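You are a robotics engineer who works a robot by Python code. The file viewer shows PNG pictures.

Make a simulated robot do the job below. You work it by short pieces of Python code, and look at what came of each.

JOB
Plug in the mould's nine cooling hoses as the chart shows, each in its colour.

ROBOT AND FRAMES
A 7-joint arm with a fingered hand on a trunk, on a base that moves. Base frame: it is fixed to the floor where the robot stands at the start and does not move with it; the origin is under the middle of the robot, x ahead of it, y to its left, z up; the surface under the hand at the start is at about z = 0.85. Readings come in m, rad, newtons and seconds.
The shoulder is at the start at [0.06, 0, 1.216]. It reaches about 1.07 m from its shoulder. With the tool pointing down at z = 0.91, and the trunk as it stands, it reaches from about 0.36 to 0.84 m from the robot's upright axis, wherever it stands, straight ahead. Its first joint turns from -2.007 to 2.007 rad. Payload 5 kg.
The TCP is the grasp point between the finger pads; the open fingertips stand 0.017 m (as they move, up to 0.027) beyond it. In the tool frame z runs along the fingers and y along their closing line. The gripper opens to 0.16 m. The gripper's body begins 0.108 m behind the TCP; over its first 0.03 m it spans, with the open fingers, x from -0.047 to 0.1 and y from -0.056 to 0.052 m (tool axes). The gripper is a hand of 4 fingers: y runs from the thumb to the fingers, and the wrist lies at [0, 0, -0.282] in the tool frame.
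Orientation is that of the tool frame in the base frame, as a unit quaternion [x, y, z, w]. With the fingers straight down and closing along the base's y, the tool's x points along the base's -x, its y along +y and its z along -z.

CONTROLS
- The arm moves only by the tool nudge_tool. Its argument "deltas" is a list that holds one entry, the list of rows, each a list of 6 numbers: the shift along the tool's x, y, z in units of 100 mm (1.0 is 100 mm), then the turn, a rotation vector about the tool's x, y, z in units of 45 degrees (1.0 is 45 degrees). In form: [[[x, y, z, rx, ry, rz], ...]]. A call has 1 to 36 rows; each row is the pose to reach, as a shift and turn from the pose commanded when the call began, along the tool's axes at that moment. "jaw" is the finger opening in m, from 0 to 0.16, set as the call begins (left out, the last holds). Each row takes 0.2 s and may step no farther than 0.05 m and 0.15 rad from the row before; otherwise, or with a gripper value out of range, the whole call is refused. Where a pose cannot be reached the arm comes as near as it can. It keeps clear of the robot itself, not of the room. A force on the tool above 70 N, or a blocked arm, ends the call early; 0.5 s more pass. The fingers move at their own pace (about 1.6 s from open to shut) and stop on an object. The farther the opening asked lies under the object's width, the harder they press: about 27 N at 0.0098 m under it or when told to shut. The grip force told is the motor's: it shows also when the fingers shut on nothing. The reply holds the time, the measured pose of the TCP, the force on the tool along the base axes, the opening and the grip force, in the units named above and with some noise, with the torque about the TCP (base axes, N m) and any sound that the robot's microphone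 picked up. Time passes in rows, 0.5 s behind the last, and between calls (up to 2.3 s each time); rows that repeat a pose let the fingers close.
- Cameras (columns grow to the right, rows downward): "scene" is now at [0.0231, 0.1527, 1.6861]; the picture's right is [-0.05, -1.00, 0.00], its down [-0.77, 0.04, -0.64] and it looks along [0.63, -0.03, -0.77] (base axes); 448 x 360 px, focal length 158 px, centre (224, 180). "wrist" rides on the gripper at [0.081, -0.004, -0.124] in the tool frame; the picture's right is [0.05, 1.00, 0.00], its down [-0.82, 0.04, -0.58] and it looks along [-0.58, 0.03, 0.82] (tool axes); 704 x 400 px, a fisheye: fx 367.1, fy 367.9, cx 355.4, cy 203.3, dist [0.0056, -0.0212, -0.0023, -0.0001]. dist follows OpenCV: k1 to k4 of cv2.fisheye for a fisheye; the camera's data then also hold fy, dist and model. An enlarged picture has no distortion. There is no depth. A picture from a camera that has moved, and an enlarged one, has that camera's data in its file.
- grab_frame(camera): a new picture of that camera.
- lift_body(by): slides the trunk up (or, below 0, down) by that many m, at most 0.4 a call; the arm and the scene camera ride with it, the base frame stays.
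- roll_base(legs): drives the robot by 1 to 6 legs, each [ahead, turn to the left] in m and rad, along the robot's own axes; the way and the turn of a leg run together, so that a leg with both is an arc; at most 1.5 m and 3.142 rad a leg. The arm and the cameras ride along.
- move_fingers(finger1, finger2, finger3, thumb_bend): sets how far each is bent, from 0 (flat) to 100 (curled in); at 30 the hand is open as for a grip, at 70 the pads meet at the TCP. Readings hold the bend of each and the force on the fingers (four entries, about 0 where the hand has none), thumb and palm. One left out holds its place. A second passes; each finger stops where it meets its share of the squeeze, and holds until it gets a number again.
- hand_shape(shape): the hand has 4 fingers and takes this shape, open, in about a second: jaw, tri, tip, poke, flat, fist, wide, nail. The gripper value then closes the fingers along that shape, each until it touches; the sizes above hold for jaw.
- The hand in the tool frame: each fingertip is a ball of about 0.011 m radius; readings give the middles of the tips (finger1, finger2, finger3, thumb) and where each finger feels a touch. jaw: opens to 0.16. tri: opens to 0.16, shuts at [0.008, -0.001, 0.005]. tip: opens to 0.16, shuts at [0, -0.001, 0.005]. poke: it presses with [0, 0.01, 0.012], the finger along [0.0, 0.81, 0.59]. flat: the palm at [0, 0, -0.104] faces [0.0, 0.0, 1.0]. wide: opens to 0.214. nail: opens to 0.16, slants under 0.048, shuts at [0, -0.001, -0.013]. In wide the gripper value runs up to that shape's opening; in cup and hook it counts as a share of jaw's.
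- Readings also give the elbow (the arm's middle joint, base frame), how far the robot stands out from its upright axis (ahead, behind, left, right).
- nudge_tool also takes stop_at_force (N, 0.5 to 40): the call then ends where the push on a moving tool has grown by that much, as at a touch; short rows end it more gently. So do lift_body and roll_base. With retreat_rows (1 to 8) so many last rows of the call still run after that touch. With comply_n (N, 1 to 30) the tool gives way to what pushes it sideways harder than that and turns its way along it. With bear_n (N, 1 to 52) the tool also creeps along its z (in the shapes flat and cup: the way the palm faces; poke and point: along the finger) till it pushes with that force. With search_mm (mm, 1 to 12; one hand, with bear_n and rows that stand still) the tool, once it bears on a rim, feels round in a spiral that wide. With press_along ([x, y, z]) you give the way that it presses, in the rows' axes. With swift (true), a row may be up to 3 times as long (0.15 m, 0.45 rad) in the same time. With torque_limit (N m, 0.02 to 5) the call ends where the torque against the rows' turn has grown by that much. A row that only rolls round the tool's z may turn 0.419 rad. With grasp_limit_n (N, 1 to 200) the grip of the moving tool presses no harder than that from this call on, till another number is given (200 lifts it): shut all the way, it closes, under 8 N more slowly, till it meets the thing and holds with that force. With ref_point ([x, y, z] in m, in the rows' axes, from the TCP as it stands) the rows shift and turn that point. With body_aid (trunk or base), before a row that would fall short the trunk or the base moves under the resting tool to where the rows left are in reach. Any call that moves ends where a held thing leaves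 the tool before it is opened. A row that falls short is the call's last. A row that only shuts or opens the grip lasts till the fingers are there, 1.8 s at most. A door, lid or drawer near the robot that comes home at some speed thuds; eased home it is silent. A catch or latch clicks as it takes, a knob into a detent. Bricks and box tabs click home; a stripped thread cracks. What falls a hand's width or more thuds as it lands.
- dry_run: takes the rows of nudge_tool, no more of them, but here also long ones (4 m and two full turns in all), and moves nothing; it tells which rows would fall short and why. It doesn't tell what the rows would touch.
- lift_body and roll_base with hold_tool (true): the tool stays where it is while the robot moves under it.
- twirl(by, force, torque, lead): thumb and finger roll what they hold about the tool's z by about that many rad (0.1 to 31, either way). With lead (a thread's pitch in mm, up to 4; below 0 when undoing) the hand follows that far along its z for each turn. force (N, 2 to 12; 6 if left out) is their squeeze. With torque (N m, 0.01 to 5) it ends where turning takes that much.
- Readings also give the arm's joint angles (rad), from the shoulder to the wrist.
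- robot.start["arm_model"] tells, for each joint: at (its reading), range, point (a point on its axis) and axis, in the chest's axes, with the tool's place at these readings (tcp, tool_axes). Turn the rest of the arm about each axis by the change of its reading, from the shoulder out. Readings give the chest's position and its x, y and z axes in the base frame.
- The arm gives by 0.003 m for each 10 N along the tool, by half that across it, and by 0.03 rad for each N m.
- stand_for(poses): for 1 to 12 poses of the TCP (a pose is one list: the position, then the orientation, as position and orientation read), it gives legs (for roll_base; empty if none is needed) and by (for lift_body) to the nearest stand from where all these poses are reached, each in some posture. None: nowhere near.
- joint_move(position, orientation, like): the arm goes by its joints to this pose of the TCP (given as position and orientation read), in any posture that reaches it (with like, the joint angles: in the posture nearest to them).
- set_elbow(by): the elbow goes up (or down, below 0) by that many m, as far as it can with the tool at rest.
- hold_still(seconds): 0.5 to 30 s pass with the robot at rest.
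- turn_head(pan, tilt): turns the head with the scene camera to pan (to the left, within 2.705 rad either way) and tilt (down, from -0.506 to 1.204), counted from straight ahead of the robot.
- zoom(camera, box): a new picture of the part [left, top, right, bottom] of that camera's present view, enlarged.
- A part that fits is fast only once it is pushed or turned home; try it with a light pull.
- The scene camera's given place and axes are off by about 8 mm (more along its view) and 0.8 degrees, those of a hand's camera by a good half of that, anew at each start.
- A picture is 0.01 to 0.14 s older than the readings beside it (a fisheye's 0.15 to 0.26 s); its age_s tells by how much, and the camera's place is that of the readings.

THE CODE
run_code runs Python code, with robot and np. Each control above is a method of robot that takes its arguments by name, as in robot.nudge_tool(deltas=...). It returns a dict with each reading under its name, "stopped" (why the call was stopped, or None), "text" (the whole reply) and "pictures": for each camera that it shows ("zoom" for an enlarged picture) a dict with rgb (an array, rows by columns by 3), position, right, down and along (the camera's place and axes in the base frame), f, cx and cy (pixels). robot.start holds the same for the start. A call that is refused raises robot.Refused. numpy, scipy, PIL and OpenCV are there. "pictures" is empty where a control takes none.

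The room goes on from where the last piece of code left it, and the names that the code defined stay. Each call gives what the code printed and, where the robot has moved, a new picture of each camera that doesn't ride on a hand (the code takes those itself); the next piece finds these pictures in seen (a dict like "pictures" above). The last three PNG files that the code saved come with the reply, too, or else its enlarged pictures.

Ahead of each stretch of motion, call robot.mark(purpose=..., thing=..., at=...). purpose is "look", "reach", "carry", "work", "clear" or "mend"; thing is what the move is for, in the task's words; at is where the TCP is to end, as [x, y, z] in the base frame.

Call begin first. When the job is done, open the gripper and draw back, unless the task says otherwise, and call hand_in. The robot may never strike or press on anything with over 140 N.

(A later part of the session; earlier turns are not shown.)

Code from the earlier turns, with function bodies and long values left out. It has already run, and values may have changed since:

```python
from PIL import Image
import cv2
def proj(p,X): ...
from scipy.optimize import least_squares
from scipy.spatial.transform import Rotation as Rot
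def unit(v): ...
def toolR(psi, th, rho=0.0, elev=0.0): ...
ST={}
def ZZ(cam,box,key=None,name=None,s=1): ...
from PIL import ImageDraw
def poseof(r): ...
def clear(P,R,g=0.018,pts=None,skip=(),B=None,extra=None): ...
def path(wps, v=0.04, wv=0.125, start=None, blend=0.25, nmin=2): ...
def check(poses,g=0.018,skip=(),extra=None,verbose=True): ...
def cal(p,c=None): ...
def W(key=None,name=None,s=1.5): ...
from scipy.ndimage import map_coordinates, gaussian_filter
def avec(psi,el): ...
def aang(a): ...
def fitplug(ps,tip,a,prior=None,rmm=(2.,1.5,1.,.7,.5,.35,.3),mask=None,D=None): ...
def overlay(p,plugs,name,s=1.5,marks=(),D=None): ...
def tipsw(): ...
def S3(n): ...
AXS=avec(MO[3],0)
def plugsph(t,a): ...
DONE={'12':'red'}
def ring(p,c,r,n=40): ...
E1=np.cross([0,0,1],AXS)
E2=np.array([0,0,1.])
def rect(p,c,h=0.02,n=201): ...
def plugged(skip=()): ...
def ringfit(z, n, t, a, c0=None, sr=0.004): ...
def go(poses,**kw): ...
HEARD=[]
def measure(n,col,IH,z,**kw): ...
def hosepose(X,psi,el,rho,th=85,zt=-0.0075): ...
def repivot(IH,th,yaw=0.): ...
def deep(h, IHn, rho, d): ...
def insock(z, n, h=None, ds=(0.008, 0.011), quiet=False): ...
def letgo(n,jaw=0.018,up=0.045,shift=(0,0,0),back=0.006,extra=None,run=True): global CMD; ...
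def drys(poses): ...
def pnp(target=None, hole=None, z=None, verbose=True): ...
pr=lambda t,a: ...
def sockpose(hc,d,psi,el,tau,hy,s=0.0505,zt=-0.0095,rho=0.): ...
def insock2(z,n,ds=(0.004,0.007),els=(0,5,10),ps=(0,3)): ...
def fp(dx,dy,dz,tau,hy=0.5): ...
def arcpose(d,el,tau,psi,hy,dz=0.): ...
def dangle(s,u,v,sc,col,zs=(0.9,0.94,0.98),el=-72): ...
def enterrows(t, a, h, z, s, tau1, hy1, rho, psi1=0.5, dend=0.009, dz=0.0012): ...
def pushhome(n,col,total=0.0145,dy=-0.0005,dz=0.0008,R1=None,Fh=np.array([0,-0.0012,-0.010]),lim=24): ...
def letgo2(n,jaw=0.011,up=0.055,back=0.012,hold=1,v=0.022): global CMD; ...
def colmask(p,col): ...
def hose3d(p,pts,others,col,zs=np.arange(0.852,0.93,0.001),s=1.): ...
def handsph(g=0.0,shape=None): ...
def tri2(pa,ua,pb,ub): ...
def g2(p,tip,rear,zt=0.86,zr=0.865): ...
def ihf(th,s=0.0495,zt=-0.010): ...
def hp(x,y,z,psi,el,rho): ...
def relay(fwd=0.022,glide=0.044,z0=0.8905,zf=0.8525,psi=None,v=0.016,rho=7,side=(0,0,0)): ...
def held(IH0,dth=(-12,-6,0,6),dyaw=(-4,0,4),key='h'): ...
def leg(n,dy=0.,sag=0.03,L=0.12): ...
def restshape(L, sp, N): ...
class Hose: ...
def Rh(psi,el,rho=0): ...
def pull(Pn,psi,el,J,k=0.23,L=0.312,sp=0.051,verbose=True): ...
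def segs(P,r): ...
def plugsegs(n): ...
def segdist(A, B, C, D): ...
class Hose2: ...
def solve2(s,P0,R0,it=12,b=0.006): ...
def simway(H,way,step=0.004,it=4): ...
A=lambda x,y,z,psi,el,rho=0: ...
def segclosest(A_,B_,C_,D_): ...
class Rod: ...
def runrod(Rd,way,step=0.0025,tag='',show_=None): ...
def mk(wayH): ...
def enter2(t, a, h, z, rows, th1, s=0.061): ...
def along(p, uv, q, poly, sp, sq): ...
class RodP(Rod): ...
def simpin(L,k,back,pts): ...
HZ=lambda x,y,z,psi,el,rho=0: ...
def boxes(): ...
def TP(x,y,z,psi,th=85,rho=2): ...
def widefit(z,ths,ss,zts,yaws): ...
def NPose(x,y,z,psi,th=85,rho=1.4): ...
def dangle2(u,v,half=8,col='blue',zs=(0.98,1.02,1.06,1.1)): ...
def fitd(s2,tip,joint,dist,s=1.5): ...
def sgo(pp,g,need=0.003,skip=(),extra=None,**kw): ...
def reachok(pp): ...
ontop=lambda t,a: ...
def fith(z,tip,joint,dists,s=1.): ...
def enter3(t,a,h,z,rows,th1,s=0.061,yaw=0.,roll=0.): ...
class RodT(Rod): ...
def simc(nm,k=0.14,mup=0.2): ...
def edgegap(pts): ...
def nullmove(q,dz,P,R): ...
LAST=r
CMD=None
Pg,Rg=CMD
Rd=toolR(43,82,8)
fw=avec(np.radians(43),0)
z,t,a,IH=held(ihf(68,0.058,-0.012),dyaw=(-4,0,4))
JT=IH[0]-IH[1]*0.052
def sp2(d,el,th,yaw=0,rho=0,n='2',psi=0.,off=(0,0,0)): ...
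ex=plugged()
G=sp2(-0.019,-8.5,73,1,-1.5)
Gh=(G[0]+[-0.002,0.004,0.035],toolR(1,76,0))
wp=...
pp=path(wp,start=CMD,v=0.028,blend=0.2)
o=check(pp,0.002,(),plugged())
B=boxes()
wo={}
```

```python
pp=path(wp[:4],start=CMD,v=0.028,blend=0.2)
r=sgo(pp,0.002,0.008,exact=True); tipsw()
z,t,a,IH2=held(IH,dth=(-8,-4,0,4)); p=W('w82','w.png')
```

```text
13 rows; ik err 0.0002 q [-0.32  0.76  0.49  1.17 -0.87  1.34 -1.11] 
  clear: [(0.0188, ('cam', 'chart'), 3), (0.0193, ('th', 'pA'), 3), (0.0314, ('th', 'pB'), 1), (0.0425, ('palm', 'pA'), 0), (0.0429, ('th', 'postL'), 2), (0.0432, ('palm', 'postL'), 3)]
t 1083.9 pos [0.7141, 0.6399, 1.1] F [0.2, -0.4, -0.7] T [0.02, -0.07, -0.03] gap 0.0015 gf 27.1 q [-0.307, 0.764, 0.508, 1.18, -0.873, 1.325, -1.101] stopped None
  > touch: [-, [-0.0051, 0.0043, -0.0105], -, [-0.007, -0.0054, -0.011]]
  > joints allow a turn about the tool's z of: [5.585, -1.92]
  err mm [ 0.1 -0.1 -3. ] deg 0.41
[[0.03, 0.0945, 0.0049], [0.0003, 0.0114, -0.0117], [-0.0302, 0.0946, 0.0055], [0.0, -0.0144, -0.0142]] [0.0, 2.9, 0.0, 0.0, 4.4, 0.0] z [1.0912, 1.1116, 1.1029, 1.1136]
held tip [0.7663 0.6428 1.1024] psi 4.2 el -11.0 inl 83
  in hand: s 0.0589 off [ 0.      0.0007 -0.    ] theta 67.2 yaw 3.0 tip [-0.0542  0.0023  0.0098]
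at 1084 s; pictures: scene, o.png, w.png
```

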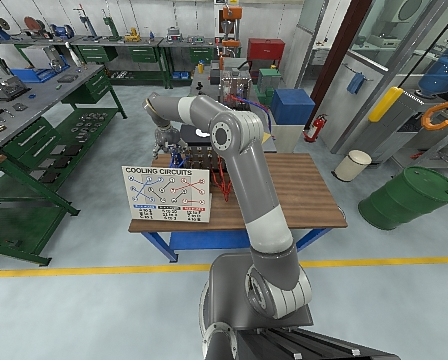

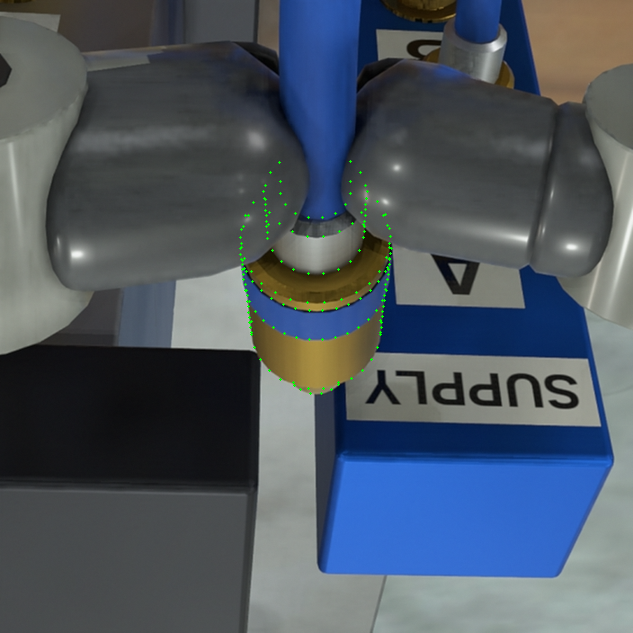

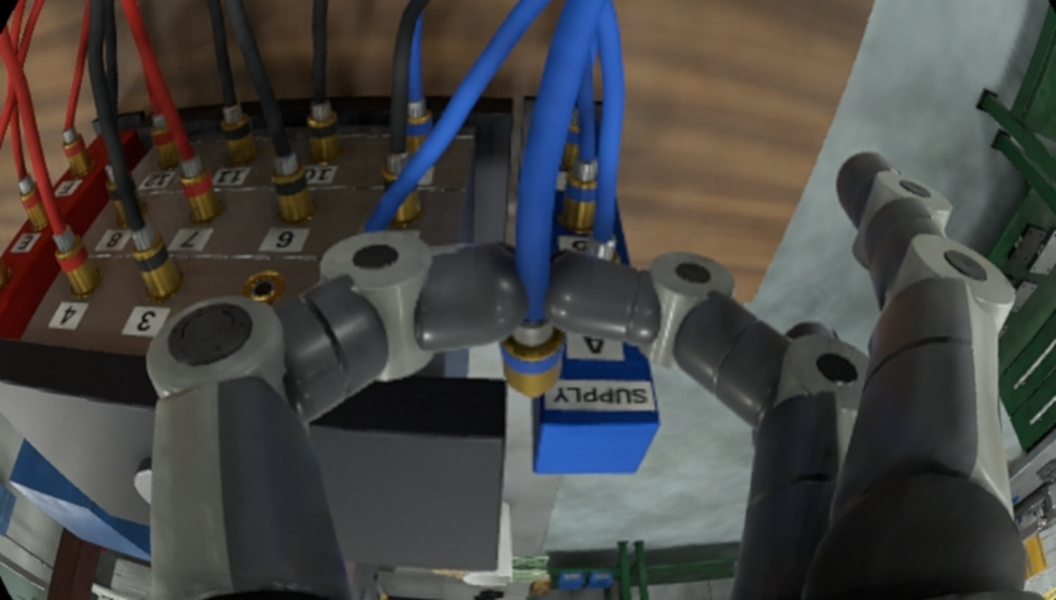

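```python
IH=IH2; JT=IH[0]-IH[1]*0.052
G=sp2(-0.018,-6.5,73.5,0,-1,psi=2)
Gh=(G[0]+[-0.004,0.004,0.035],toolR(0,76,0))
pp=path([(np.array([0.716,0.545,1.095]),toolR(0,77,0)),Gh,G],start=CMD,v=0.024,blend=0.2)
r=sgo(pp,0.002,0.006,exact=True); tipsw()
z=ZZ('wrist',[280,150,430,330]); ZLAST=z; t,a,h,IH=measure('2','blue',IH,z); p=W('w83','w.png')
```

```text
9 rows; ik err 0.0001 q [-0.12  0.66  0.47  1.57 -0.86  0.94 -0.95] 
  clear: [(0.0124, ('cam', 'chart'), 8), (0.0132, ('f3', 'p1'), 8), (0.0179, ('th', 'p3'), 8), (0.0226, ('f2', 'p1'), 8), (0.0291, ('f3', 'top'), 5), (0.0341, ('f3', 'mould'), 8)]
t 1086.0 pos [0.7224, 0.5126, 1.0254] F [2.5, 0.2, 1.4] T [0.23, 0.0, -0.24] gap 0.0015 gf 27.7 q [-0.108, 0.663, 0.476, 1.571, -0.853, 0.927, -0.941] stopped None
  > touch: [-, [-0.0059, 0.0046, -0.0111], -, [-0.0062, -0.0064, -0.0119]]
  > joints allow a turn about the tool's z of: [5.411, -2.094]
  err mm [-0.1 -1.9 -2.9] deg 0.83
[[0.03, 0.0945, 0.0049], [0.0003, 0.0114, -0.0117], [-0.0302, 0.0946, 0.0055], [0.0, -0.0144, -0.0142]] [0.0, 2.2, 0.0, 0.1, 5.5, 0.0] z [1.0117, 1.0365, 1.0279, 1.0391]
held tip [0.7762 0.5144 1.0347] psi 1.5 el -3.8 inl 71
  in hand: s 0.0582 off [-0.0002  0.0008 -0.0005] theta 69.9 yaw 2.2 tip [-0.0547  0.0015  0.0064]
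  hole off [-0.8 -2.1] ring [-0.8 -3. ] r 5.2 sc 0.77  tip-hole mm [-19.1  -0.6   2.6]
at 1086 s; pictures: scene, o.png, w.png
```

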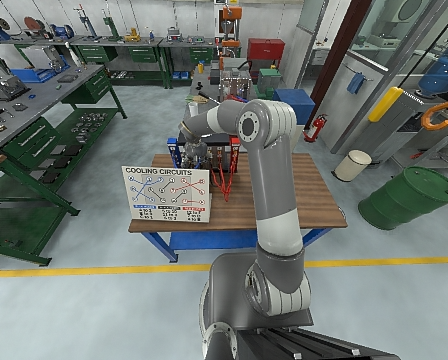

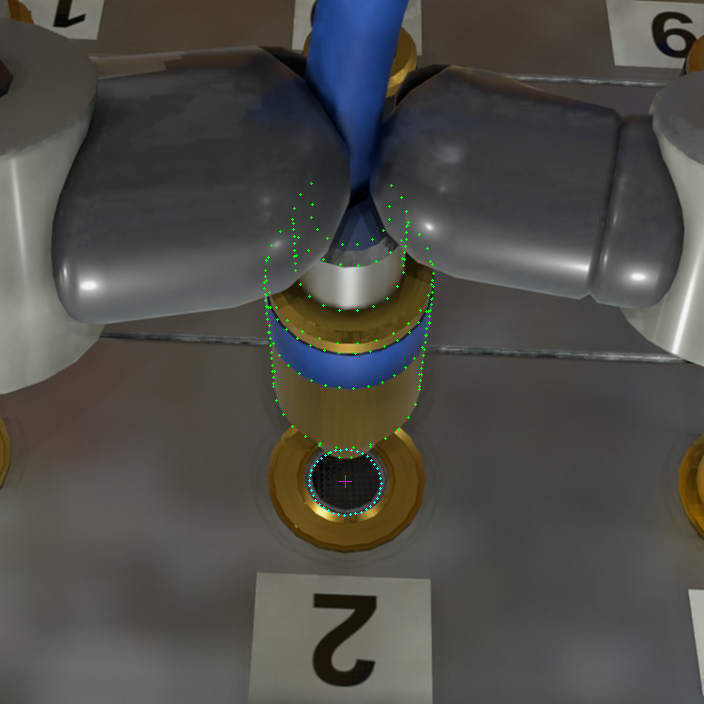

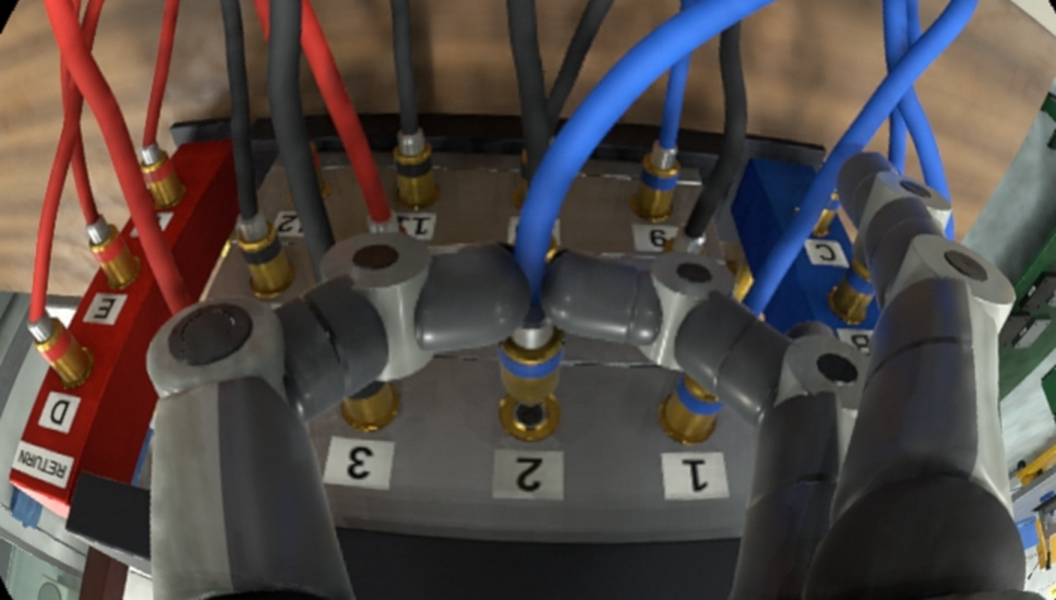

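```python
robot.mark(purpose='work',thing='blue plug into socket 2',at=[0.756,0.516,1.022])
pp=enter3(t,a,h,z,[(-0.013,0.15,1),(-0.007,0.3,1),(-0.003,0.4,1)],72,0.058,3.2,-2)
for P,R in pp: print(np.round(P,4),np.round(Rot.from_matrix(R@toolR(0,90).T).as_euler('ZYX',degrees=True),1))
r=sgo(pp,0.002,0.001,exact=True); tipsw()
z=ZZ('wrist',[280,150,430,330]); ZLAST=z; t,a,h,IH=measure('2','blue',IH,z)
```

```text
[0.7293 0.5161 1.0225] [ -1.  -20.   -1.3]
[0.7352 0.5156 1.0227] [ -0.4 -19.7  -1.7]
[0.7392 0.5152 1.0229] [  0.  -19.5  -1.9]
3 rows; ik err 0.0001 q [-0.15  0.68  0.43  1.56 -0.91  0.89 -0.88] 
  clear: [(0.0079, ('f3', 'p1'), 2), (0.008, ('th', 'p3'), 2), (0.0091, ('cam', 'chart'), 0), (0.0104, ('f2', 'p1'), 2), (0.0169, ('f3', 'mould'), 2), (0.0204, ('f3', 'top'), 2)]
t 1087.0 pos [0.7361, 0.5142, 1.0195] F [-2.4, 0.8, 0.5] T [0.08, 0.04, 0.21] gap 0.0016 gf 27.0 q [-0.138, 0.681, 0.445, 1.56, -0.892, 0.885, -0.895] stopped None
  > touch: [-, [-0.0054, 0.0051, -0.0107], -, [-0.0071, -0.0057, -0.0125]]
  > joints allow a turn about the tool's z of: [5.411, -2.269]
  err mm [-3.1 -1.  -3.4] deg 1.00
[[0.0306, 0.0952, 0.0044], [0.0003, 0.0114, -0.0117], [-0.0302, 0.0946, 0.0055], [0.0, -0.0144, -0.0142]] [0.1, 2.5, 0.0, 0.0, 5.6, 0.0] z [1.0037, 1.0303, 1.0222, 1.0332]
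held tip [0.7902 0.5166 1.0304] psi 2.2 el -1.4 inl 73
  in hand: s 0.0579 off [-0.0002  0.0008 -0.0007] theta 69.9 yaw 2.6 tip [-0.0545  0.0019  0.0063]
  hole off [-0.3  1.3] ring [-0.4  0.6] r 5.3 sc -0.07  tip-hole mm [-5.1  1.2 -4.4]
at 1087 s; pictures: scene, o.png
```

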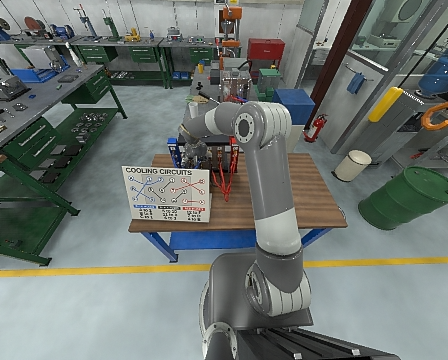

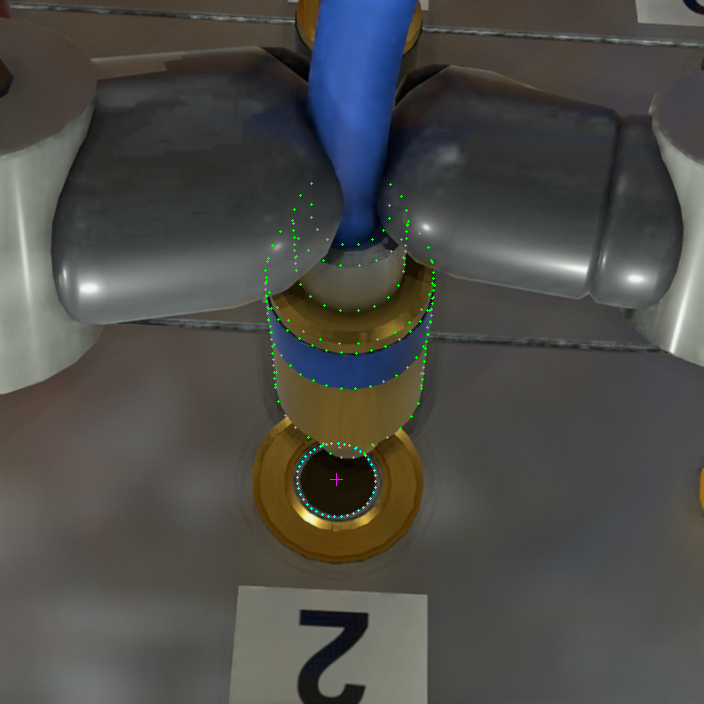

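```python
print(LAST['position'],z['meta']['position'],z.get('age_s'))
z2=ZZ('wrist',[280,150,430,330]); t_,a_,h_,IH_=measure('2','blue',IH,z2)
```

```text
[0.7361, 0.5142, 1.0195] [0.7361, 0.5142, 1.0195] 0.203
held tip [0.7902 0.5166 1.0304] psi 2.2 el -1.4 inl 74
  in hand: s 0.0579 off [-0.0002  0.0008 -0.0007] theta 69.9 yaw 2.6 tip [-0.0545  0.0019  0.0062]
  hole off [-0.3  1.3] ring [-0.4  0.6] r 5.3 sc -0.09  tip-hole mm [-5.1  1.2 -4.4]
at 1087 s; pictures: o.png
```

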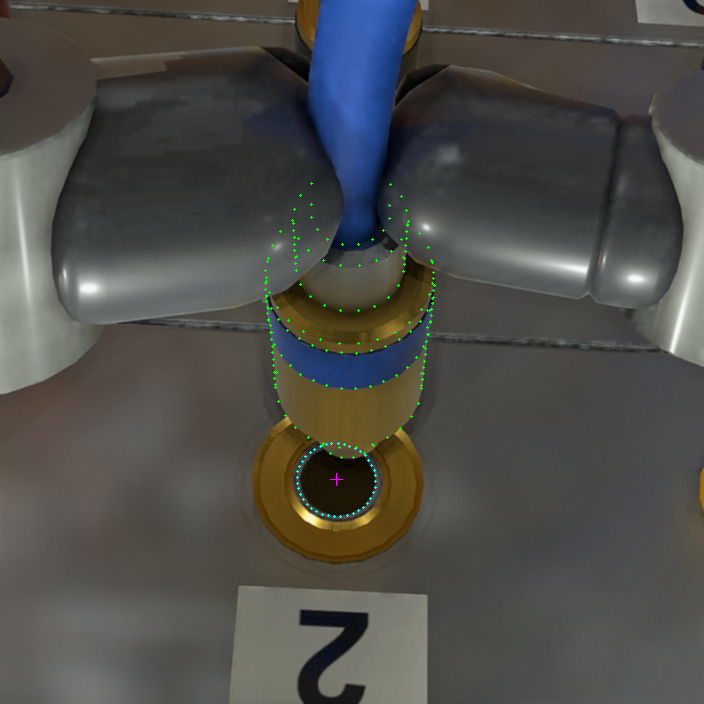

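```python
def ringrad(z,n,c0,t=None,a=None):
    N=401; im,uv=rect(z,S3(n),0.02,N); L=cv2.cvtColor(cv2.GaussianBlur(im,(0,0),1.0),cv2.COLOR_RGB2LAB).astype(np.float32); c0=np.array(c0); r0=0.0118
    for it in range(3):
        th=np.linspace(0,2*np.pi,90,endpoint=False); rs_=np.linspace(r0-0.0012,r0+0.0012,49); dv=np.stack([np.cos(th),np.sin(th)],1); Q=c0+dv[:,None]*rs_[None,:,None]
        pr=map_coordinates(L[...,2],[(Q[...,1]+.02)/.0001,(Q[...,0]+.02)/.0001],order=1); g=-np.gradient(gaussian_filter(pr,(0,2)),axis=1); k=np.argmax(g,1); pts=Q[np.arange(90),k]; ok=g[np.arange(90),k]>0.8
        r=least_squares(lambda x:(np.linalg.norm(pts[ok]-x[:2],axis=1)-x[2])/0.00015,np.r_[c0,r0],loss='cauchy',x_scale=1e-3); c0=r.x[:2]; r0=r.x[2]
    return np.round(c0*1000,2),round(r0*1000,3),int(ok.sum())
print('now',ringrad(z2,'2',[-0.0004,0.0006]))
print('w83',ringrad(ST['w83'],'2',[-0.0008,-0.003]))
for k,n in(('h1','4'),('e1','E'),('y0','C')):
    try:
        c=ringfit(ST[k],n,np.array([0,0,5.]),np.array([1.,0,0])); print(k,np.round(c*1000,1),ringrad(ST[k],n,c))
    except Exception as e: print(k,e)
q_=cal(z2); print('dist',np.linalg.norm(h-q_['position']),'ray',unit(h-q_['position']),'f',z2['f'], 'R from 170px',170/2/z2['f']*((h-q_['position'])@q_['along']))
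q_=cal(ST['w83']); print(np.linalg.norm(S3('2')-[0,0,0.003]-q_['position']),155.5/2/z2['f']*np.linalg.norm(S3('2')-[0,0,0.003]-q_['position']))
```

```text
now (array([-0.26,  0.45]), np.float64(11.471), 69)
w83 (array([-1.26, -3.5 ]), np.float64(11.51), 15)
h1 [0.8 1.2] (array([0.76, 1.04]), np.float64(11.491), 90)
e1 [0.8 1.2] (array([1.06, 0.71]), np.float64(11.101), 57)
y0 [-4. -4.] (array([-4., -4.]), np.float64(11.8), 0)
dist 0.1869915823950249 ray [ 0.9105  0.0159 -0.4133] f 1375.0 R from 170px 0.011331941999941446
0.20307007516965822 0.011482689705047946
at 1087 s; pictures: none, as the robot has not moved
```

```python
z=z2; t,a,h=t_,a_,S3('2')-0.0003*E1+0.0005*E2
pp=enter3(t,a,h,z,[(-0.004,0.42,1),(-0.0025,0.45,1)],72,0.058,3.6,-1)
pp[0]=(pp[0][0]-[0,0,0.0015],pp[0][1])
for P,R in pp: print(np.round(P,4),np.round(Rot.from_matrix(R@toolR(0,90).T).as_euler('ZYX',degrees=True),1))
r=sgo(pp,0.002,0.001,exact=True); tipsw()
z=ZZ('wrist',[280,150,430,330]); ZLAST=z; t,a,h,IH=measure('2','blue',IH,z); print(ringrad(z,'2',[(h-S3('2'))@E1,(h-S3('2'))@E2]))
```

```text
[0.7405 0.5147 1.0253] [ -0.7 -20.   -2.3]
[0.742  0.5146 1.0269] [ -0.5 -19.9  -2.3]
2 rows; ik err 0.0000 q [-0.16  0.68  0.42  1.54 -0.92  0.91 -0.87] 
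  clear: [(0.007, ('f3', 'p1'), 0), (0.0083, ('th', 'p3'), 0), (0.0109, ('f2', 'p1'), 0), (0.013, ('f3', 'mould'), 1), (0.0164, ('f3', 'top'), 1), (0.0205, ('cam', 'chart'), 0)]
t 1087.7 pos [0.7393, 0.5128, 1.022] F [-2.0, 0.4, -0.6] T [0.14, 0.05, 0.1] gap 0.0017 gf 27.1 q [-0.152, 0.681, 0.431, 1.55, -0.906, 0.897, -0.88] stopped None
  > touch: [-, [-0.0061, 0.0052, -0.0111], -, [-0.0072, -0.0066, -0.0123]]
  > joints allow a turn about the tool's z of: [5.411, -2.269]
  err mm [-2.7 -1.8 -4.9] deg 0.81
[[0.0306, 0.0952, 0.0044], [0.0003, 0.0114, -0.0117], [-0.0302, 0.0946, 0.0055], [0.0003, -0.014, -0.0148]] [0.1, 2.4, 0.1, 0.0, 5.6, 0.1] z [1.005, 1.0326, 1.0241, 1.0363]
held tip [0.7927 0.5136 1.0355] psi 1.1 el -0.7 inl 76
  in hand: s 0.0581 off [-0.0002  0.0008 -0.0006] theta 70.0 yaw 2.5 tip [-0.0547  0.0018  0.0062]
  hole off [-1.1  2.2] ring [-1.4  0.6] r 4.6 sc -0.25  tip-hole mm [-2.6 -0.9  0.7]
(array([-1.35,  0.49]), np.float64(11.481), 66)
at 1088 s; pictures: scene, o.png
```

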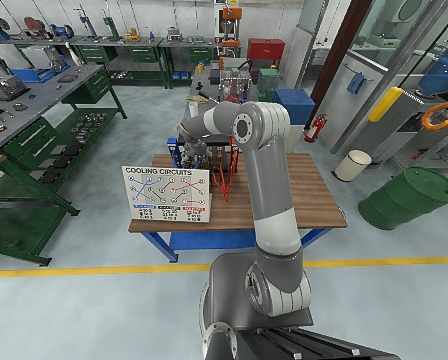

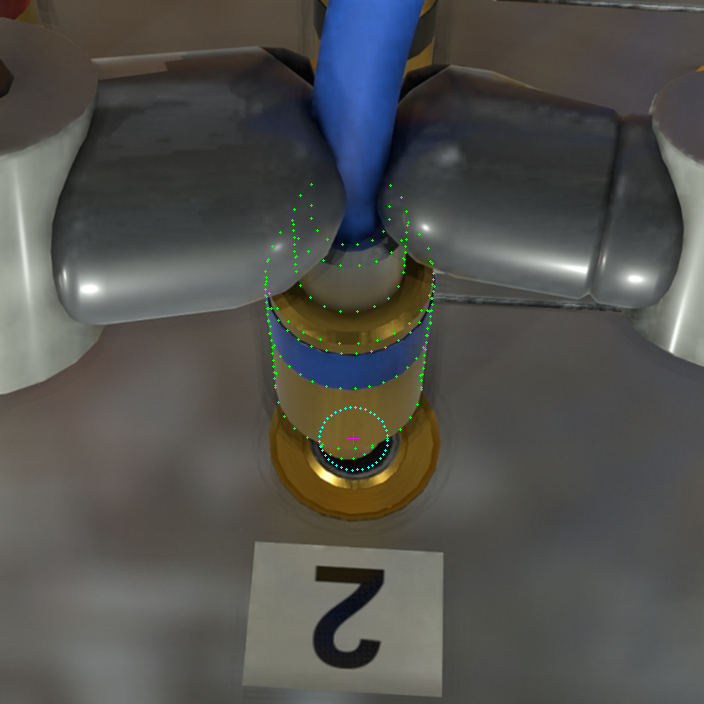

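```python
pp=enter3(t,a,h,z,[(-0.001,0.47,1),(0.0015,0.55,1),(0.004,0.7,0.65),(0.007,0.86,0.35),(0.0095,1,0.2)],72,0.058,4.0,-0.7)
for P,R in pp: print(np.round(P,4),np.round(Rot.from_matrix(R@toolR(0,90).T).as_euler('ZYX',degrees=True),1))
r=sgo(pp,0.002,0.001,exact=True,stop_at_force=13); tipsw()
z=ZZ('wrist',[280,150,430,330]); ZLAST=z; t,a,h=insock2(z,'2',els=(-3,0,4))
```

```text
[0.7437 0.5148 1.0264] [  0.1 -19.7  -2.7]
[0.7462 0.5144 1.0265] [  0.5 -19.6  -2.7]
[0.7486 0.5148 1.0263] [  1.1 -19.3  -2.9]
[0.7515 0.5155 1.026 ] [  1.8 -19.   -3. ]
[0.754  0.5159 1.0258] [  2.4 -18.7  -3.1]
5 rows; ik err 0.0001 q [-0.15  0.71  0.44  1.48 -0.91  0.95 -0.97] 
  clear: [(0.0054, ('f3', 'mould'), 4), (0.007, ('f3', 'p1'), 1), (0.0071, ('th', 'p3'), 1), (0.0075, ('f2', 'p1'), 4), (0.0078, ('f3', 'top'), 4), (0.0184, ('f1', 'p1'), 4)]
t 1089.2 pos [0.7501, 0.5149, 1.0225] F [-8.2, 0.1, -0.7] T [0.07, -0.06, 0.07] gap 0.0021 gf 26.8 q [-0.145, 0.714, 0.443, 1.491, -0.902, 0.941, -0.972] stopped None
  > touch: [-, [-0.0058, 0.0055, -0.0121], -, [-0.0077, -0.0053, -0.0133]]
  > joints allow a turn about the tool's z of: [5.411, -2.094]
  err mm [-3.9 -1.  -3.3] deg 0.62
[[0.0306, 0.0952, 0.0044], [0.0003, 0.0114, -0.0117], [-0.0302, 0.0946, 0.0055], [0.0001, -0.0127, -0.0146]] [0.1, 2.3, 0.1, 0.1, 10.6, 0.0] z [1.0046, 1.033, 1.0226, 1.0369]
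  hole off [-0.2  2.4]
  depth 7.3 psi 0.4 el -0.1 inl 81
  depth 7.4 psi 0.3 el 0.0 inl 78
  depth 7.4 psi 0.3 el 0.0 inl 78
  in hand: s 0.0570 off [-0.0005  0.0011 -0.0016] theta 71.6 yaw -0.9 tip [-0.0546 -0.0013  0.0035]
at 1089 s; pictures: scene, o.png
```

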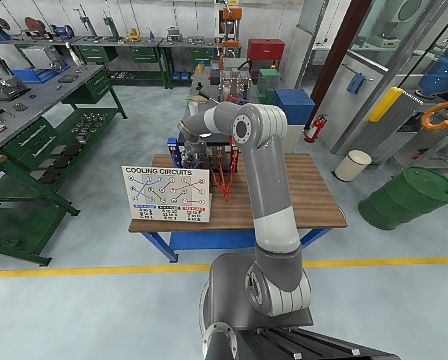

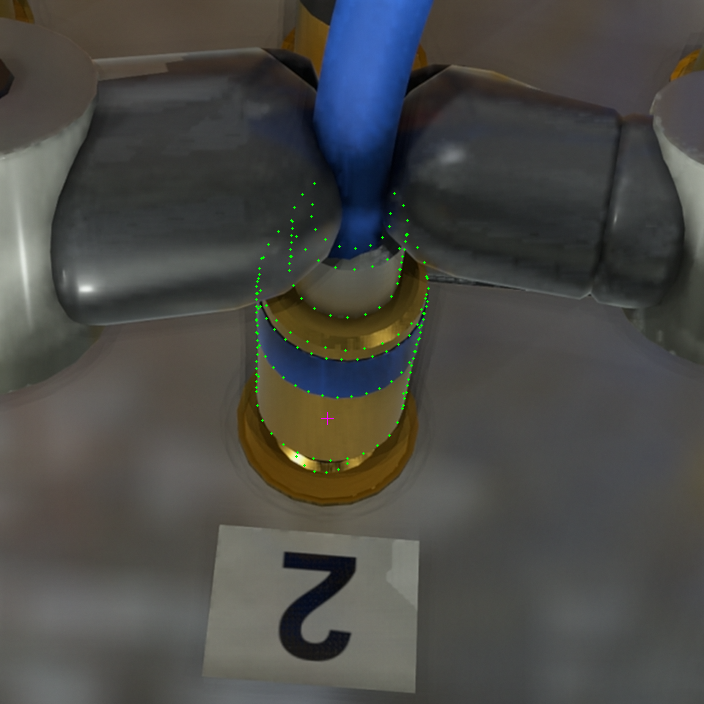

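```python
ok=pushhome('2','blue',total=0.015,dy=0.0,dz=0.0008); print(ok,HEARD[-2:])
z=ZZ('wrist',[280,150,430,330]); ZLAST=z; t,a,h=insock2(z,'2',ds=(0.010,0.013),els=(-3,0,4))
```

```text
t 1090.5 pos [0.7581, 0.5159, 1.0221] F [-26.7, -2.7, -1.1] T [0.12, -0.33, -0.15] gap 0.0026 gf 26.9 q [-0.15, 0.737, 0.438, 1.452, -0.902, 0.96, -0.986] stopped None
  > touch: [-, [-0.0066, 0.005, -0.012], -, [-0.0069, -0.0057, -0.0132]]
  > joints allow a turn about the tool's z of: [5.411, -2.094]
  > heard: snap
  err mm [-10.9   0.   -4.5] deg 0.86
[[0.0306, 0.0952, 0.0044], [-0.0001, 0.0125, -0.0129], [-0.0307, 0.0944, 0.0037], [-0.0001, -0.0142, -0.0145]] [0.0, 4.9, 0.2, 0.1, 20.8, 0.0] z [1.0041, 1.0338, 1.0239, 1.0365]
True [(1024.1, 'heard: snap'), (1090.5, 'heard: snap')]
  hole off [0.2 0. ]
  depth 13.5 psi -0.8 el -0.8 inl 76
  depth 13.5 psi -0.8 el -0.8 inl 75
  depth 13.5 psi -0.8 el -0.8 inl 75
  in hand: s 0.0563 off [-0.0006  0.0014 -0.0015] theta 70.8 yaw -1.6 tip [-0.0537 -0.0016  0.004 ]
at 1091 s; pictures: scene, o.png
```

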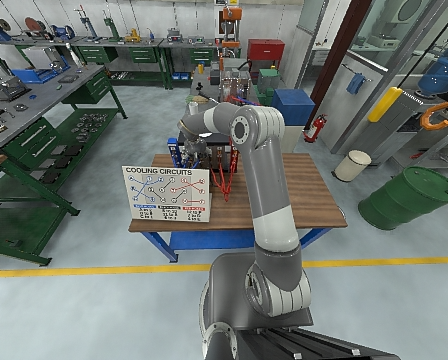

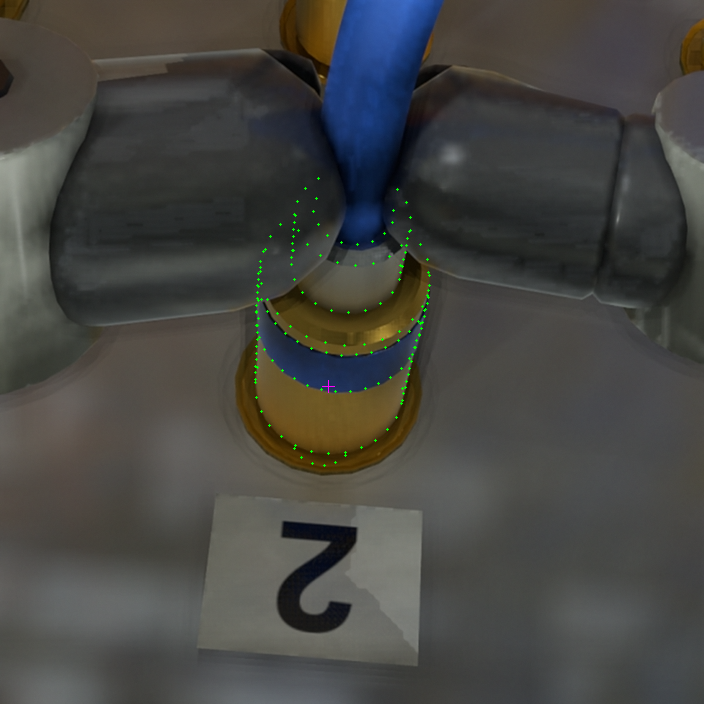

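```python
P0,R0=poseof(LAST); Pu=P0-AXS*0.002
pp=path([(Pu-R0[:,2]*0.065-AXS*0.012,R0)],start=(Pu,R0),v=0.01)
check([(Pu,R0)]+pp,0.0125,('p2',),plugged(('2',)))
n0=len(HEARD)
r=letgo2('2',jaw=0.0115,up=0.065,back=0.012); print(HEARD[n0:])
p=W('w84','w.png')
```

```text
10 rows; ik err 0.0001 q [-0.14  0.6   0.47  1.51 -0.87  1.05 -1.03] 
  clear: [(0.0017, ('th', 'p3'), 0), (0.0019, ('f2', 'p1'), 0), (0.0063, ('f3', 'top'), 0), (0.0094, ('f3', 'postL'), 0), (0.0113, ('f3', 'pA'), 0), (0.0152, ('f3', 'mould'), 0)]
t 1094.6 pos [0.7259, 0.5165, 1.0853] F [0.1, 0.6, 0.5] T [0.01, 0.0, 0.0] gap 0.0121 gf 0.0 q [-0.131, 0.585, 0.473, 1.538, -0.859, 1.019, -1.023] stopped None
  > joints allow a turn about the tool's z of: [5.76, -2.094]
  err mm [-0.5 -1.4 -2.4] deg 0.69
[[0.0303, 0.1251, -0.0143], [0.0005, 0.0171, -0.0124], [-0.0299, 0.1214, -0.0117], [0.0004, -0.0189, -0.014]] [0.0, 0.0, 0.1, 0.1, 0.0, 0.0] z [1.0842, 1.0962, 1.1011, 1.0992]
[]
at 1095 s; pictures: scene, w.png
```

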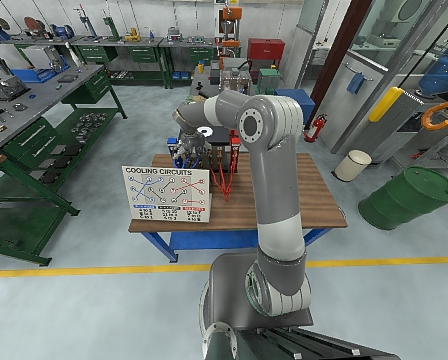

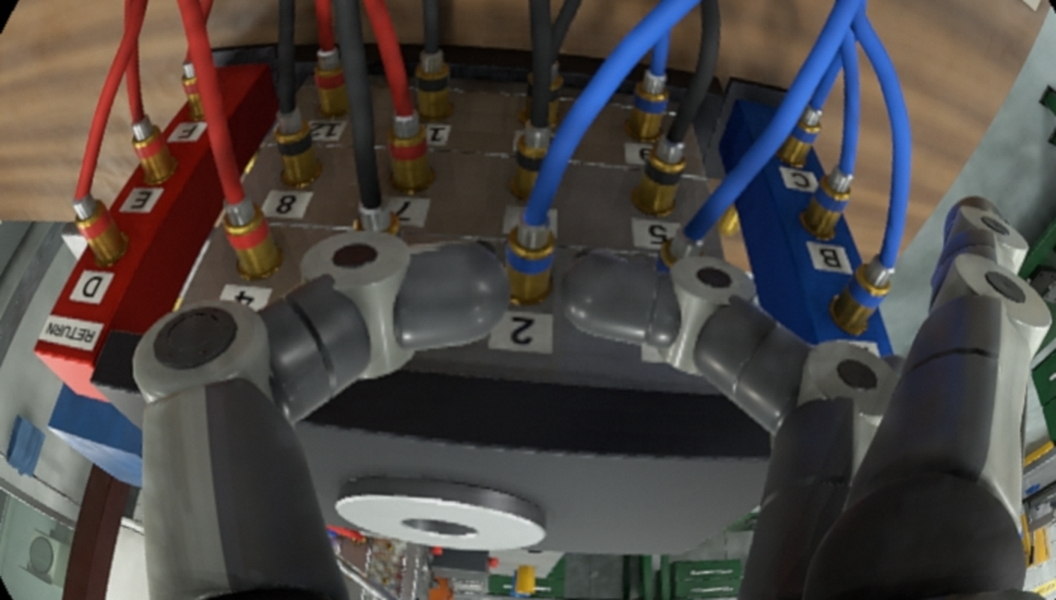

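```python
import io,contextlib
def depthall(names,half=38,tag='v'):
    p=W(); q_=cal(p); ims=[]; out={}
    for n in names:
        u,v=proj(q_,S3(n)-AXS*0.015)[0]; box=[max(0,u-half),max(0,v-half),min(704,u+half),min(400,v+half)]
        try:
            z=ZZ('wrist',box)
            c0=np.zeros(2); hh=S3(n); res=[]
            c0=ringfit(z,n,hh+AXS*0.013,AXS,sr=0.005); hh=hh+c0[0]*E1+c0[1]*E2
            pr=lambda t,a:list((((t-a*((t-hh)@AXS/(a@AXS)))-hh)[1:])/0.001)+[a[1]/0.04,a[2]/0.04]
            for d in(0.006,0.010,0.013):
                try: res.append(fitplug([z],hh+AXS*d,AXS,prior=pr,rmm=(1.5,1,.7,.5,.35,.3)))
                except Exception: pass
            res.sort(key=lambda o:-o[2]); t,a,inl=res[0]; out[n]=(round(float((t-hh)@AXS*1000),1),inl,np.round(c0*1000,1).tolist())
            im=overlay(z,[(t,a)],None,1).resize((250,250),Image.LANCZOS)
        except Exception as e:
            out[n]=str(e)[:40]; im=Image.new('RGB',(250,250))
        ImageDraw.Draw(im).text((4,4),'%s %s %s'%(n,DONE.get(n),out[n][0]),fill='yellow'); ims.append(np.array(im))
    while len(ims)%6: ims.append(np.zeros_like(ims[0]))
    Image.fromarray(np.vstack([np.hstack(ims[i:i+6]) for i in range(0,len(ims),6)])).save(tag+'.png'); return out
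NAMES=['A','1','2','3','4','D','B','5','6','7','8','E','C','9','10','11','12','F']
o=depthall(NAMES); print(o); print(DONE,len(DONE))
```

```text
Traceback (most recent call last):
  File "code615", line 22, in <module>
    o=depthall(NAMES); print(o); print(DONE,len(DONE))
  File "code615", line 5, in depthall
    u,v=proj(q_,S3(n)-AXS*0.015)[0]; box=[max(0,u-half),max(0,v-half),min(704,u+half),min(400,v+half)]
                ~~^^^
  File "code46", line 2, in S3
    def S3(n): return sockpos(n,MO)
                      ~~~~~~~^^^^^^
  File "code11", line 30, in sockpos
    c,r_=NAMES[n]; x,y,z,yaw,dy,dz,dp,dx=m
         ~~~~~^^^
TypeError: list indices must be integers or slices, not str
at 1095 s; pictures: none, as the robot has not moved
```

```python
SOCKS=list(NAMES)
NAMES=dict(zip('A 1 2 3 4 D B 5 6 7 8 E C 9 10 11 12 F'.split(),[(i%6,i//6) for i in range(18)]))
print(S3('A'),S3('2'))
o=depthall(SOCKS); print(o); print(DONE,len(DONE))
```

```text
[0.7958 0.6709 1.0341] [0.7953 0.5159 1.0341]
{'A': (11.4, 90, [2.6, -1.0]), '1': (7.9, 10, [4.8, 4.6]), '2': (11.6, 84, [-0.0, -0.4]), '3': (3.7, 11, [4.8, -4.8]), '4': (11.5, 90, [-1.4, -1.2]), 'D': (11.2, 101, [-4.8, -0.8]), 'B': (13.2, 12, [4.4, 4.8]), '5': (11.2, 100, [1.0, -2.0]), '6': (12.1, 65, [-0.2, -1.4]), '7': (6.0, 9, [-5.0, 4.6]), '8': (11.8, 94, [-2.4, -1.2]), 'E': (12.3, 36, [2.6, 2.6]), 'C': (9.7, 17, [4.8, 4.0]), '9': (11.3, 95, [0.8, -3.4]), '10': (14.4, 25, [-0.4, -2.2]), '11': (9.9, 13, [2.0, 4.8]), '12': (9.3, 8, [-5.0, 4.4]), 'F': (13.2, 12, [-5.0, 1.4])}
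{'12': 'red', 'F': 'red', '9': 'blue', '11': 'black', '8': 'black', '10': 'black', '5': 'black', '7': 'red', 'D': 'red', 'E': 'red', '4': 'red', '6': 'black', '3': 'black', 'C': 'blue', 'B': 'blue', '1': 'blue', 'A': 'blue', '2': 'blue'} 18
at 1095 s; pictures: v.png
```

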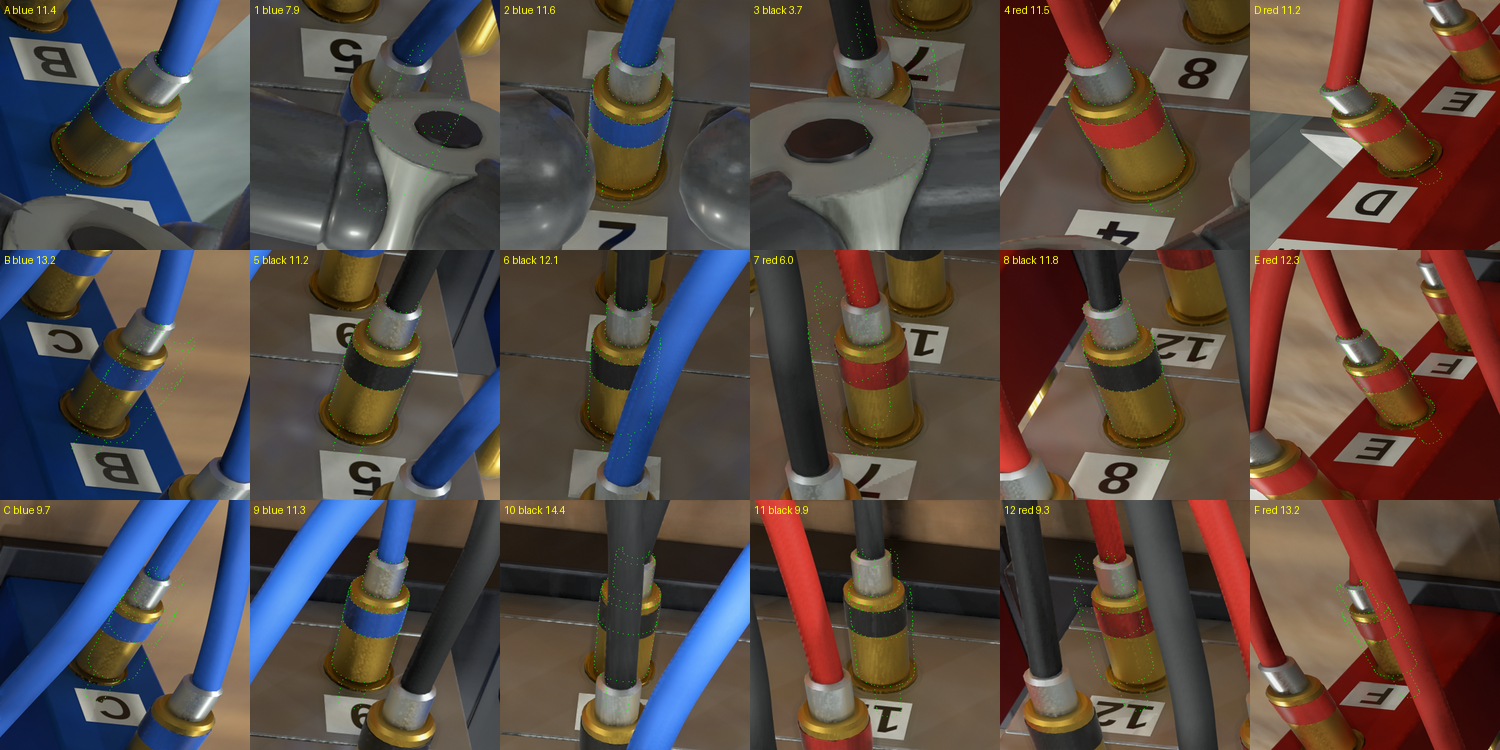

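```python
def depthall2(names,dl,half=36,tag='v'):
    p=W(); q_=cal(p); ims=[]; out={}
    for n in names:
        hh=S3(n)+dl; u,v=proj(q_,hh-AXS*0.015)[0]; box=[max(0,u-half),max(0,v-half),min(704,u+half),min(400,v+half)]
        z=ZZ('wrist',box); res=[]
        pr=lambda t,a:list((((t-a*((t-hh)@AXS/(a@AXS)))-hh)[1:])/0.0007)+[a[1]/0.03,a[2]/0.03]
        for d in(0.006,0.009,0.012):
            for dy in(-0.001,0,0.001):
                try: res.append(fitplug([z],hh+AXS*d+[0,dy,0],AXS,prior=pr,rmm=(1.5,1,.7,.5,.35,.3)))
                except Exception: pass
        res.sort(key=lambda o:-o[2]); t,a,inl=res[0]; out[n]=(round(float((t-hh)@AXS*1000),1),inl)
        im=overlay(z,[(t,a)],None,1); d_=ImageDraw.Draw(im)
        for uu,vv in ring(z,hh,0.0115): d_.ellipse([uu-2,vv-2,uu+2,vv+2],fill='cyan')
        im=im.resize((250,250),Image.LANCZOS); ImageDraw.Draw(im).text((4,4),'%s %s %s'%(n,DONE.get(n),out[n]),fill='yellow'); ims.append(np.array(im))
    while len(ims)%6: ims.append(np.zeros_like(ims[0]))
    Image.fromarray(np.vstack([np.hstack(ims[i:i+6]) for i in range(0,len(ims),6)])).save(tag+'.png'); return out
C_=cal(W())['position']; good=[n for n in o if o[n][1]>=60]
def res_(dl):
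    r_=[]
    for n in good:
        Xo=S3(n)+o[n][2][0]*0.001*E1+o[n][2][1]*0.001*E2; d=unit(Xo-C_); v=S3(n)+dl-C_; r_+=list(v-d*(v@d))
    return np.array(r_)*1000
f_=least_squares(res_,np.zeros(3),x_scale=1e-3); print(f_.x,np.abs(f_.fun).max())
o2=depthall2([n for n in SOCKS if n not in('1','3')],f_.x); print(o2)
```

```text
[-0.0032 -0.0002  0.0018] 0.8028890717596548
{'A': (14.5, 92), '2': (14.8, 83), '4': (11.2, 46), 'D': (13.8, 102), 'B': (14.5, 90), '5': (14.0, 103), '6': (12.5, 32), '7': (14.1, 90), '8': (12.4, 41), 'E': (11.7, 54), 'C': (11.7, 29), '9': (13.0, 49), '10': (14.0, 31), '11': (12.2, 35), '12': (11.7, 33), 'F': (11.4, 32)}
at 1095 s; pictures: v.png
```

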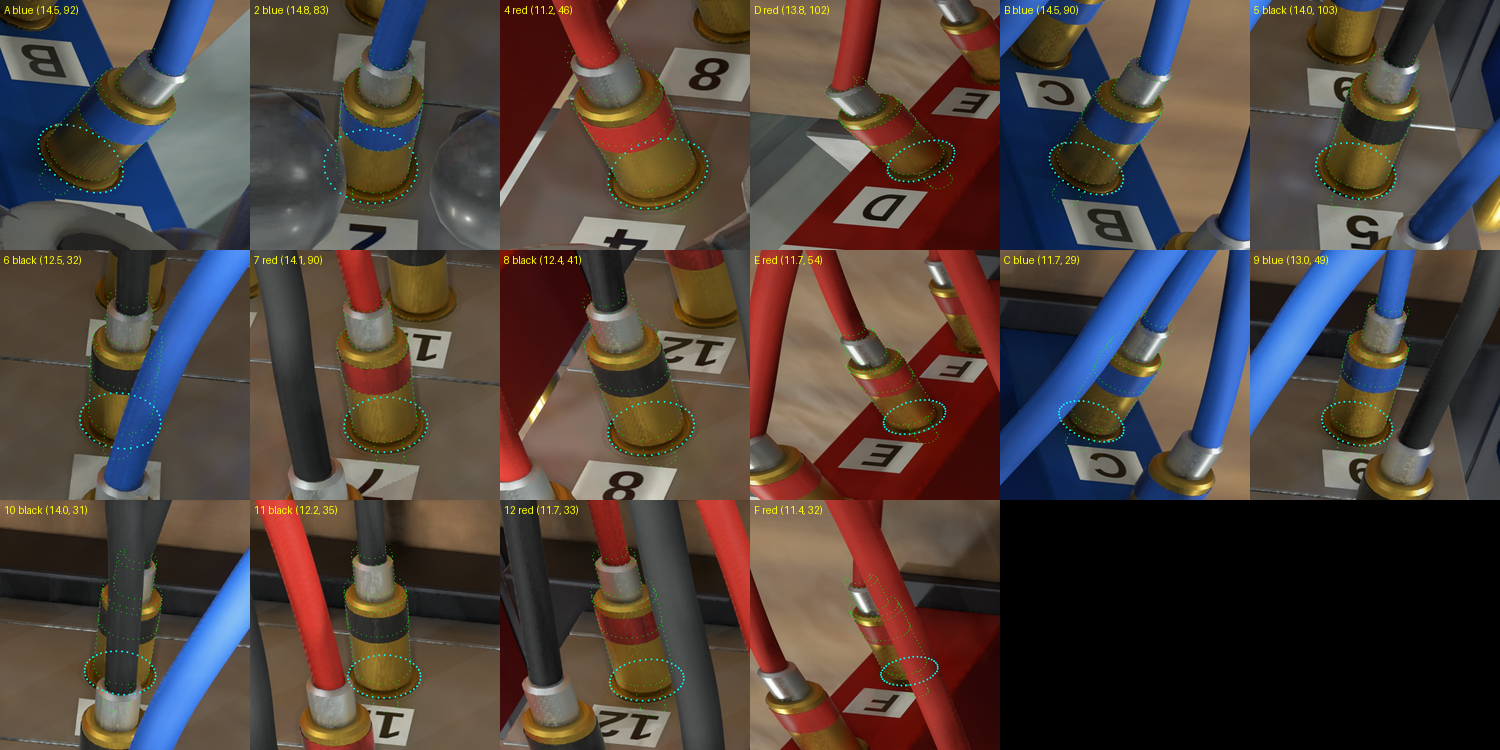

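```python
Pc,Rc0=CMD; PF=np.array([0.64,0.486,1.25]); RF=toolR(0,98,0)
robot.mark(purpose='clear',thing='hand clear of the mould and hoses',at=[float(x) for x in PF])
pp=path([(Pc+[-0.02,-0.003,0.07],toolR(1,79,-1)),(PF,RF)],start=CMD,v=0.035,blend=0.25)
r=sgo(pp,0.16,0.005,exact=True,jaw=0.16)
if r:
    p=W('w85'); im=Image.fromarray(p['rgb']).rotate(180).resize((1408,800),Image.LANCZOS); im.save('w.png')
```

```text
7 rows; ik err 0.0000 q [-0.08  0.55  0.5   1.12 -0.86  2.02 -1.71] 
  clear: [(0.0353, ('f3', 'top'), 0), (0.0457, ('f3', 'postL'), 0), (0.0481, ('th', 'top'), 0), (0.054, ('f2', 'top'), 0), (0.055, ('f2', 'p1'), 0), (0.0588, ('f3', 'mould'), 0)]
t 1096.6 pos [0.6385, 0.485, 1.246] F [-0.7, 0.5, -0.1] T [0.06, -0.01, -0.02] gap 0.1597 gf 0.1 q [-0.072, 0.545, 0.499, 1.141, -0.833, 1.997, -1.698] stopped None
  > joints allow a turn about the tool's z of: [6.109, -1.396]
  err mm [-1.5 -1.  -4. ] deg 0.34
at 1097 s; pictures: scene, w.png
```

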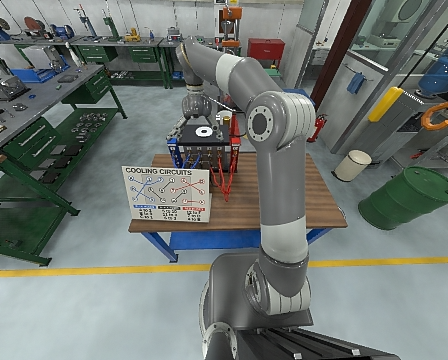

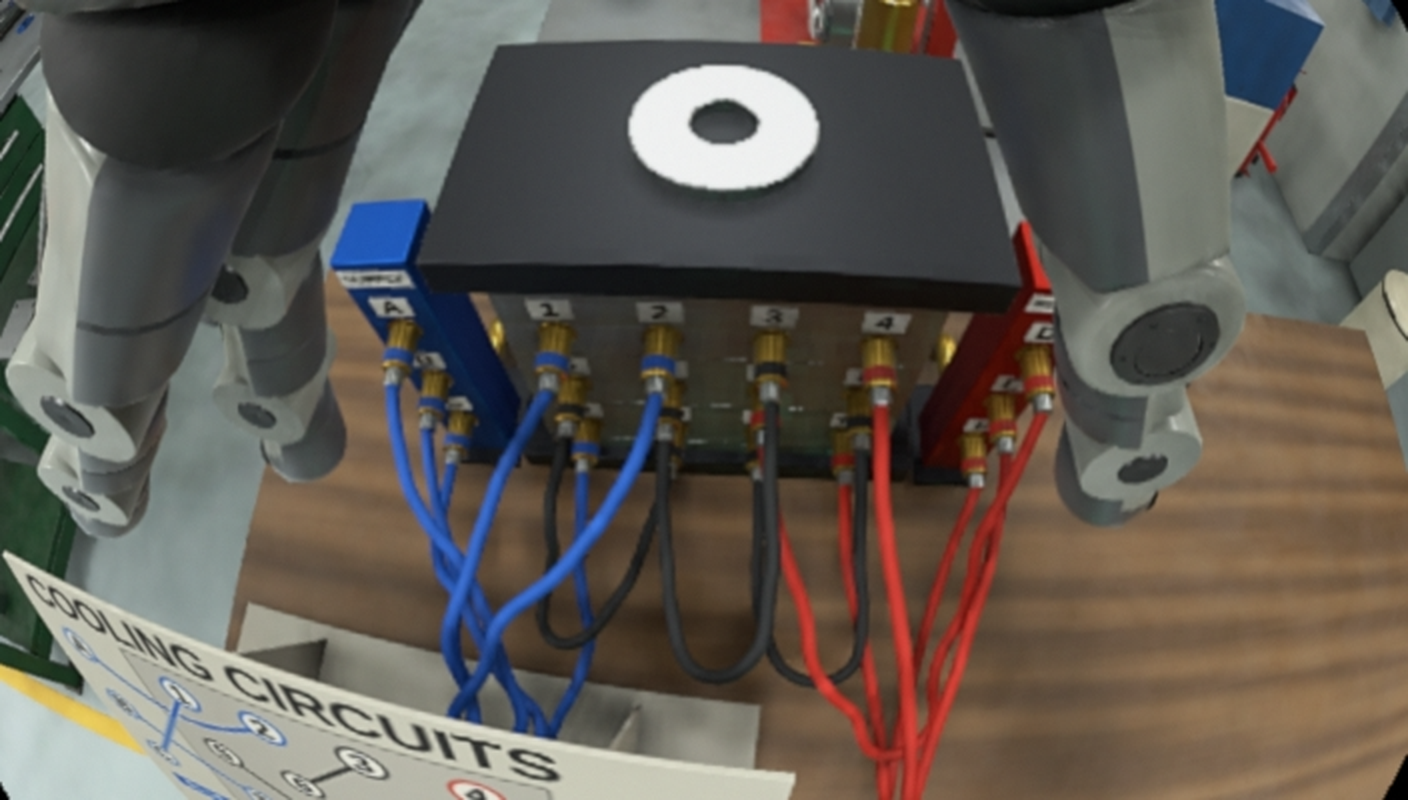

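```python
z1=ZZ('wrist',[340,0,560,220]); z2=ZZ('wrist',[140,0,360,220])
im=np.hstack([np.array(Image.fromarray(z['rgb']).rotate(180)) for z in(z1,z2)]); Image.fromarray(im).save('a.png')
s1=ZZ('scene',[160,125,260,205]); s2=ZZ('scene',[115,152,215,232])
Image.fromarray(np.hstack([np.array(Image.fromarray(s['rgb']).resize((784,630),Image.LANCZOS)) for s in(s2,s1)])).save('b.png')
ims=[]
q_=cal(W())
for n in('A','1','2','3','4','D'):
    u,v=proj(q_,S3(n)-AXS*0.015)[0]; z=ZZ('wrist',[u-30,v-30,u+30,v+30]); ims.append(np.array(Image.fromarray(z['rgb']).rotate(180).resize((260,260),Image.LANCZOS)))
Image.fromarray(np.hstack(ims)).save('c.png')
```

```text
at 1097 s; pictures: a.png, b.png, c.png
```

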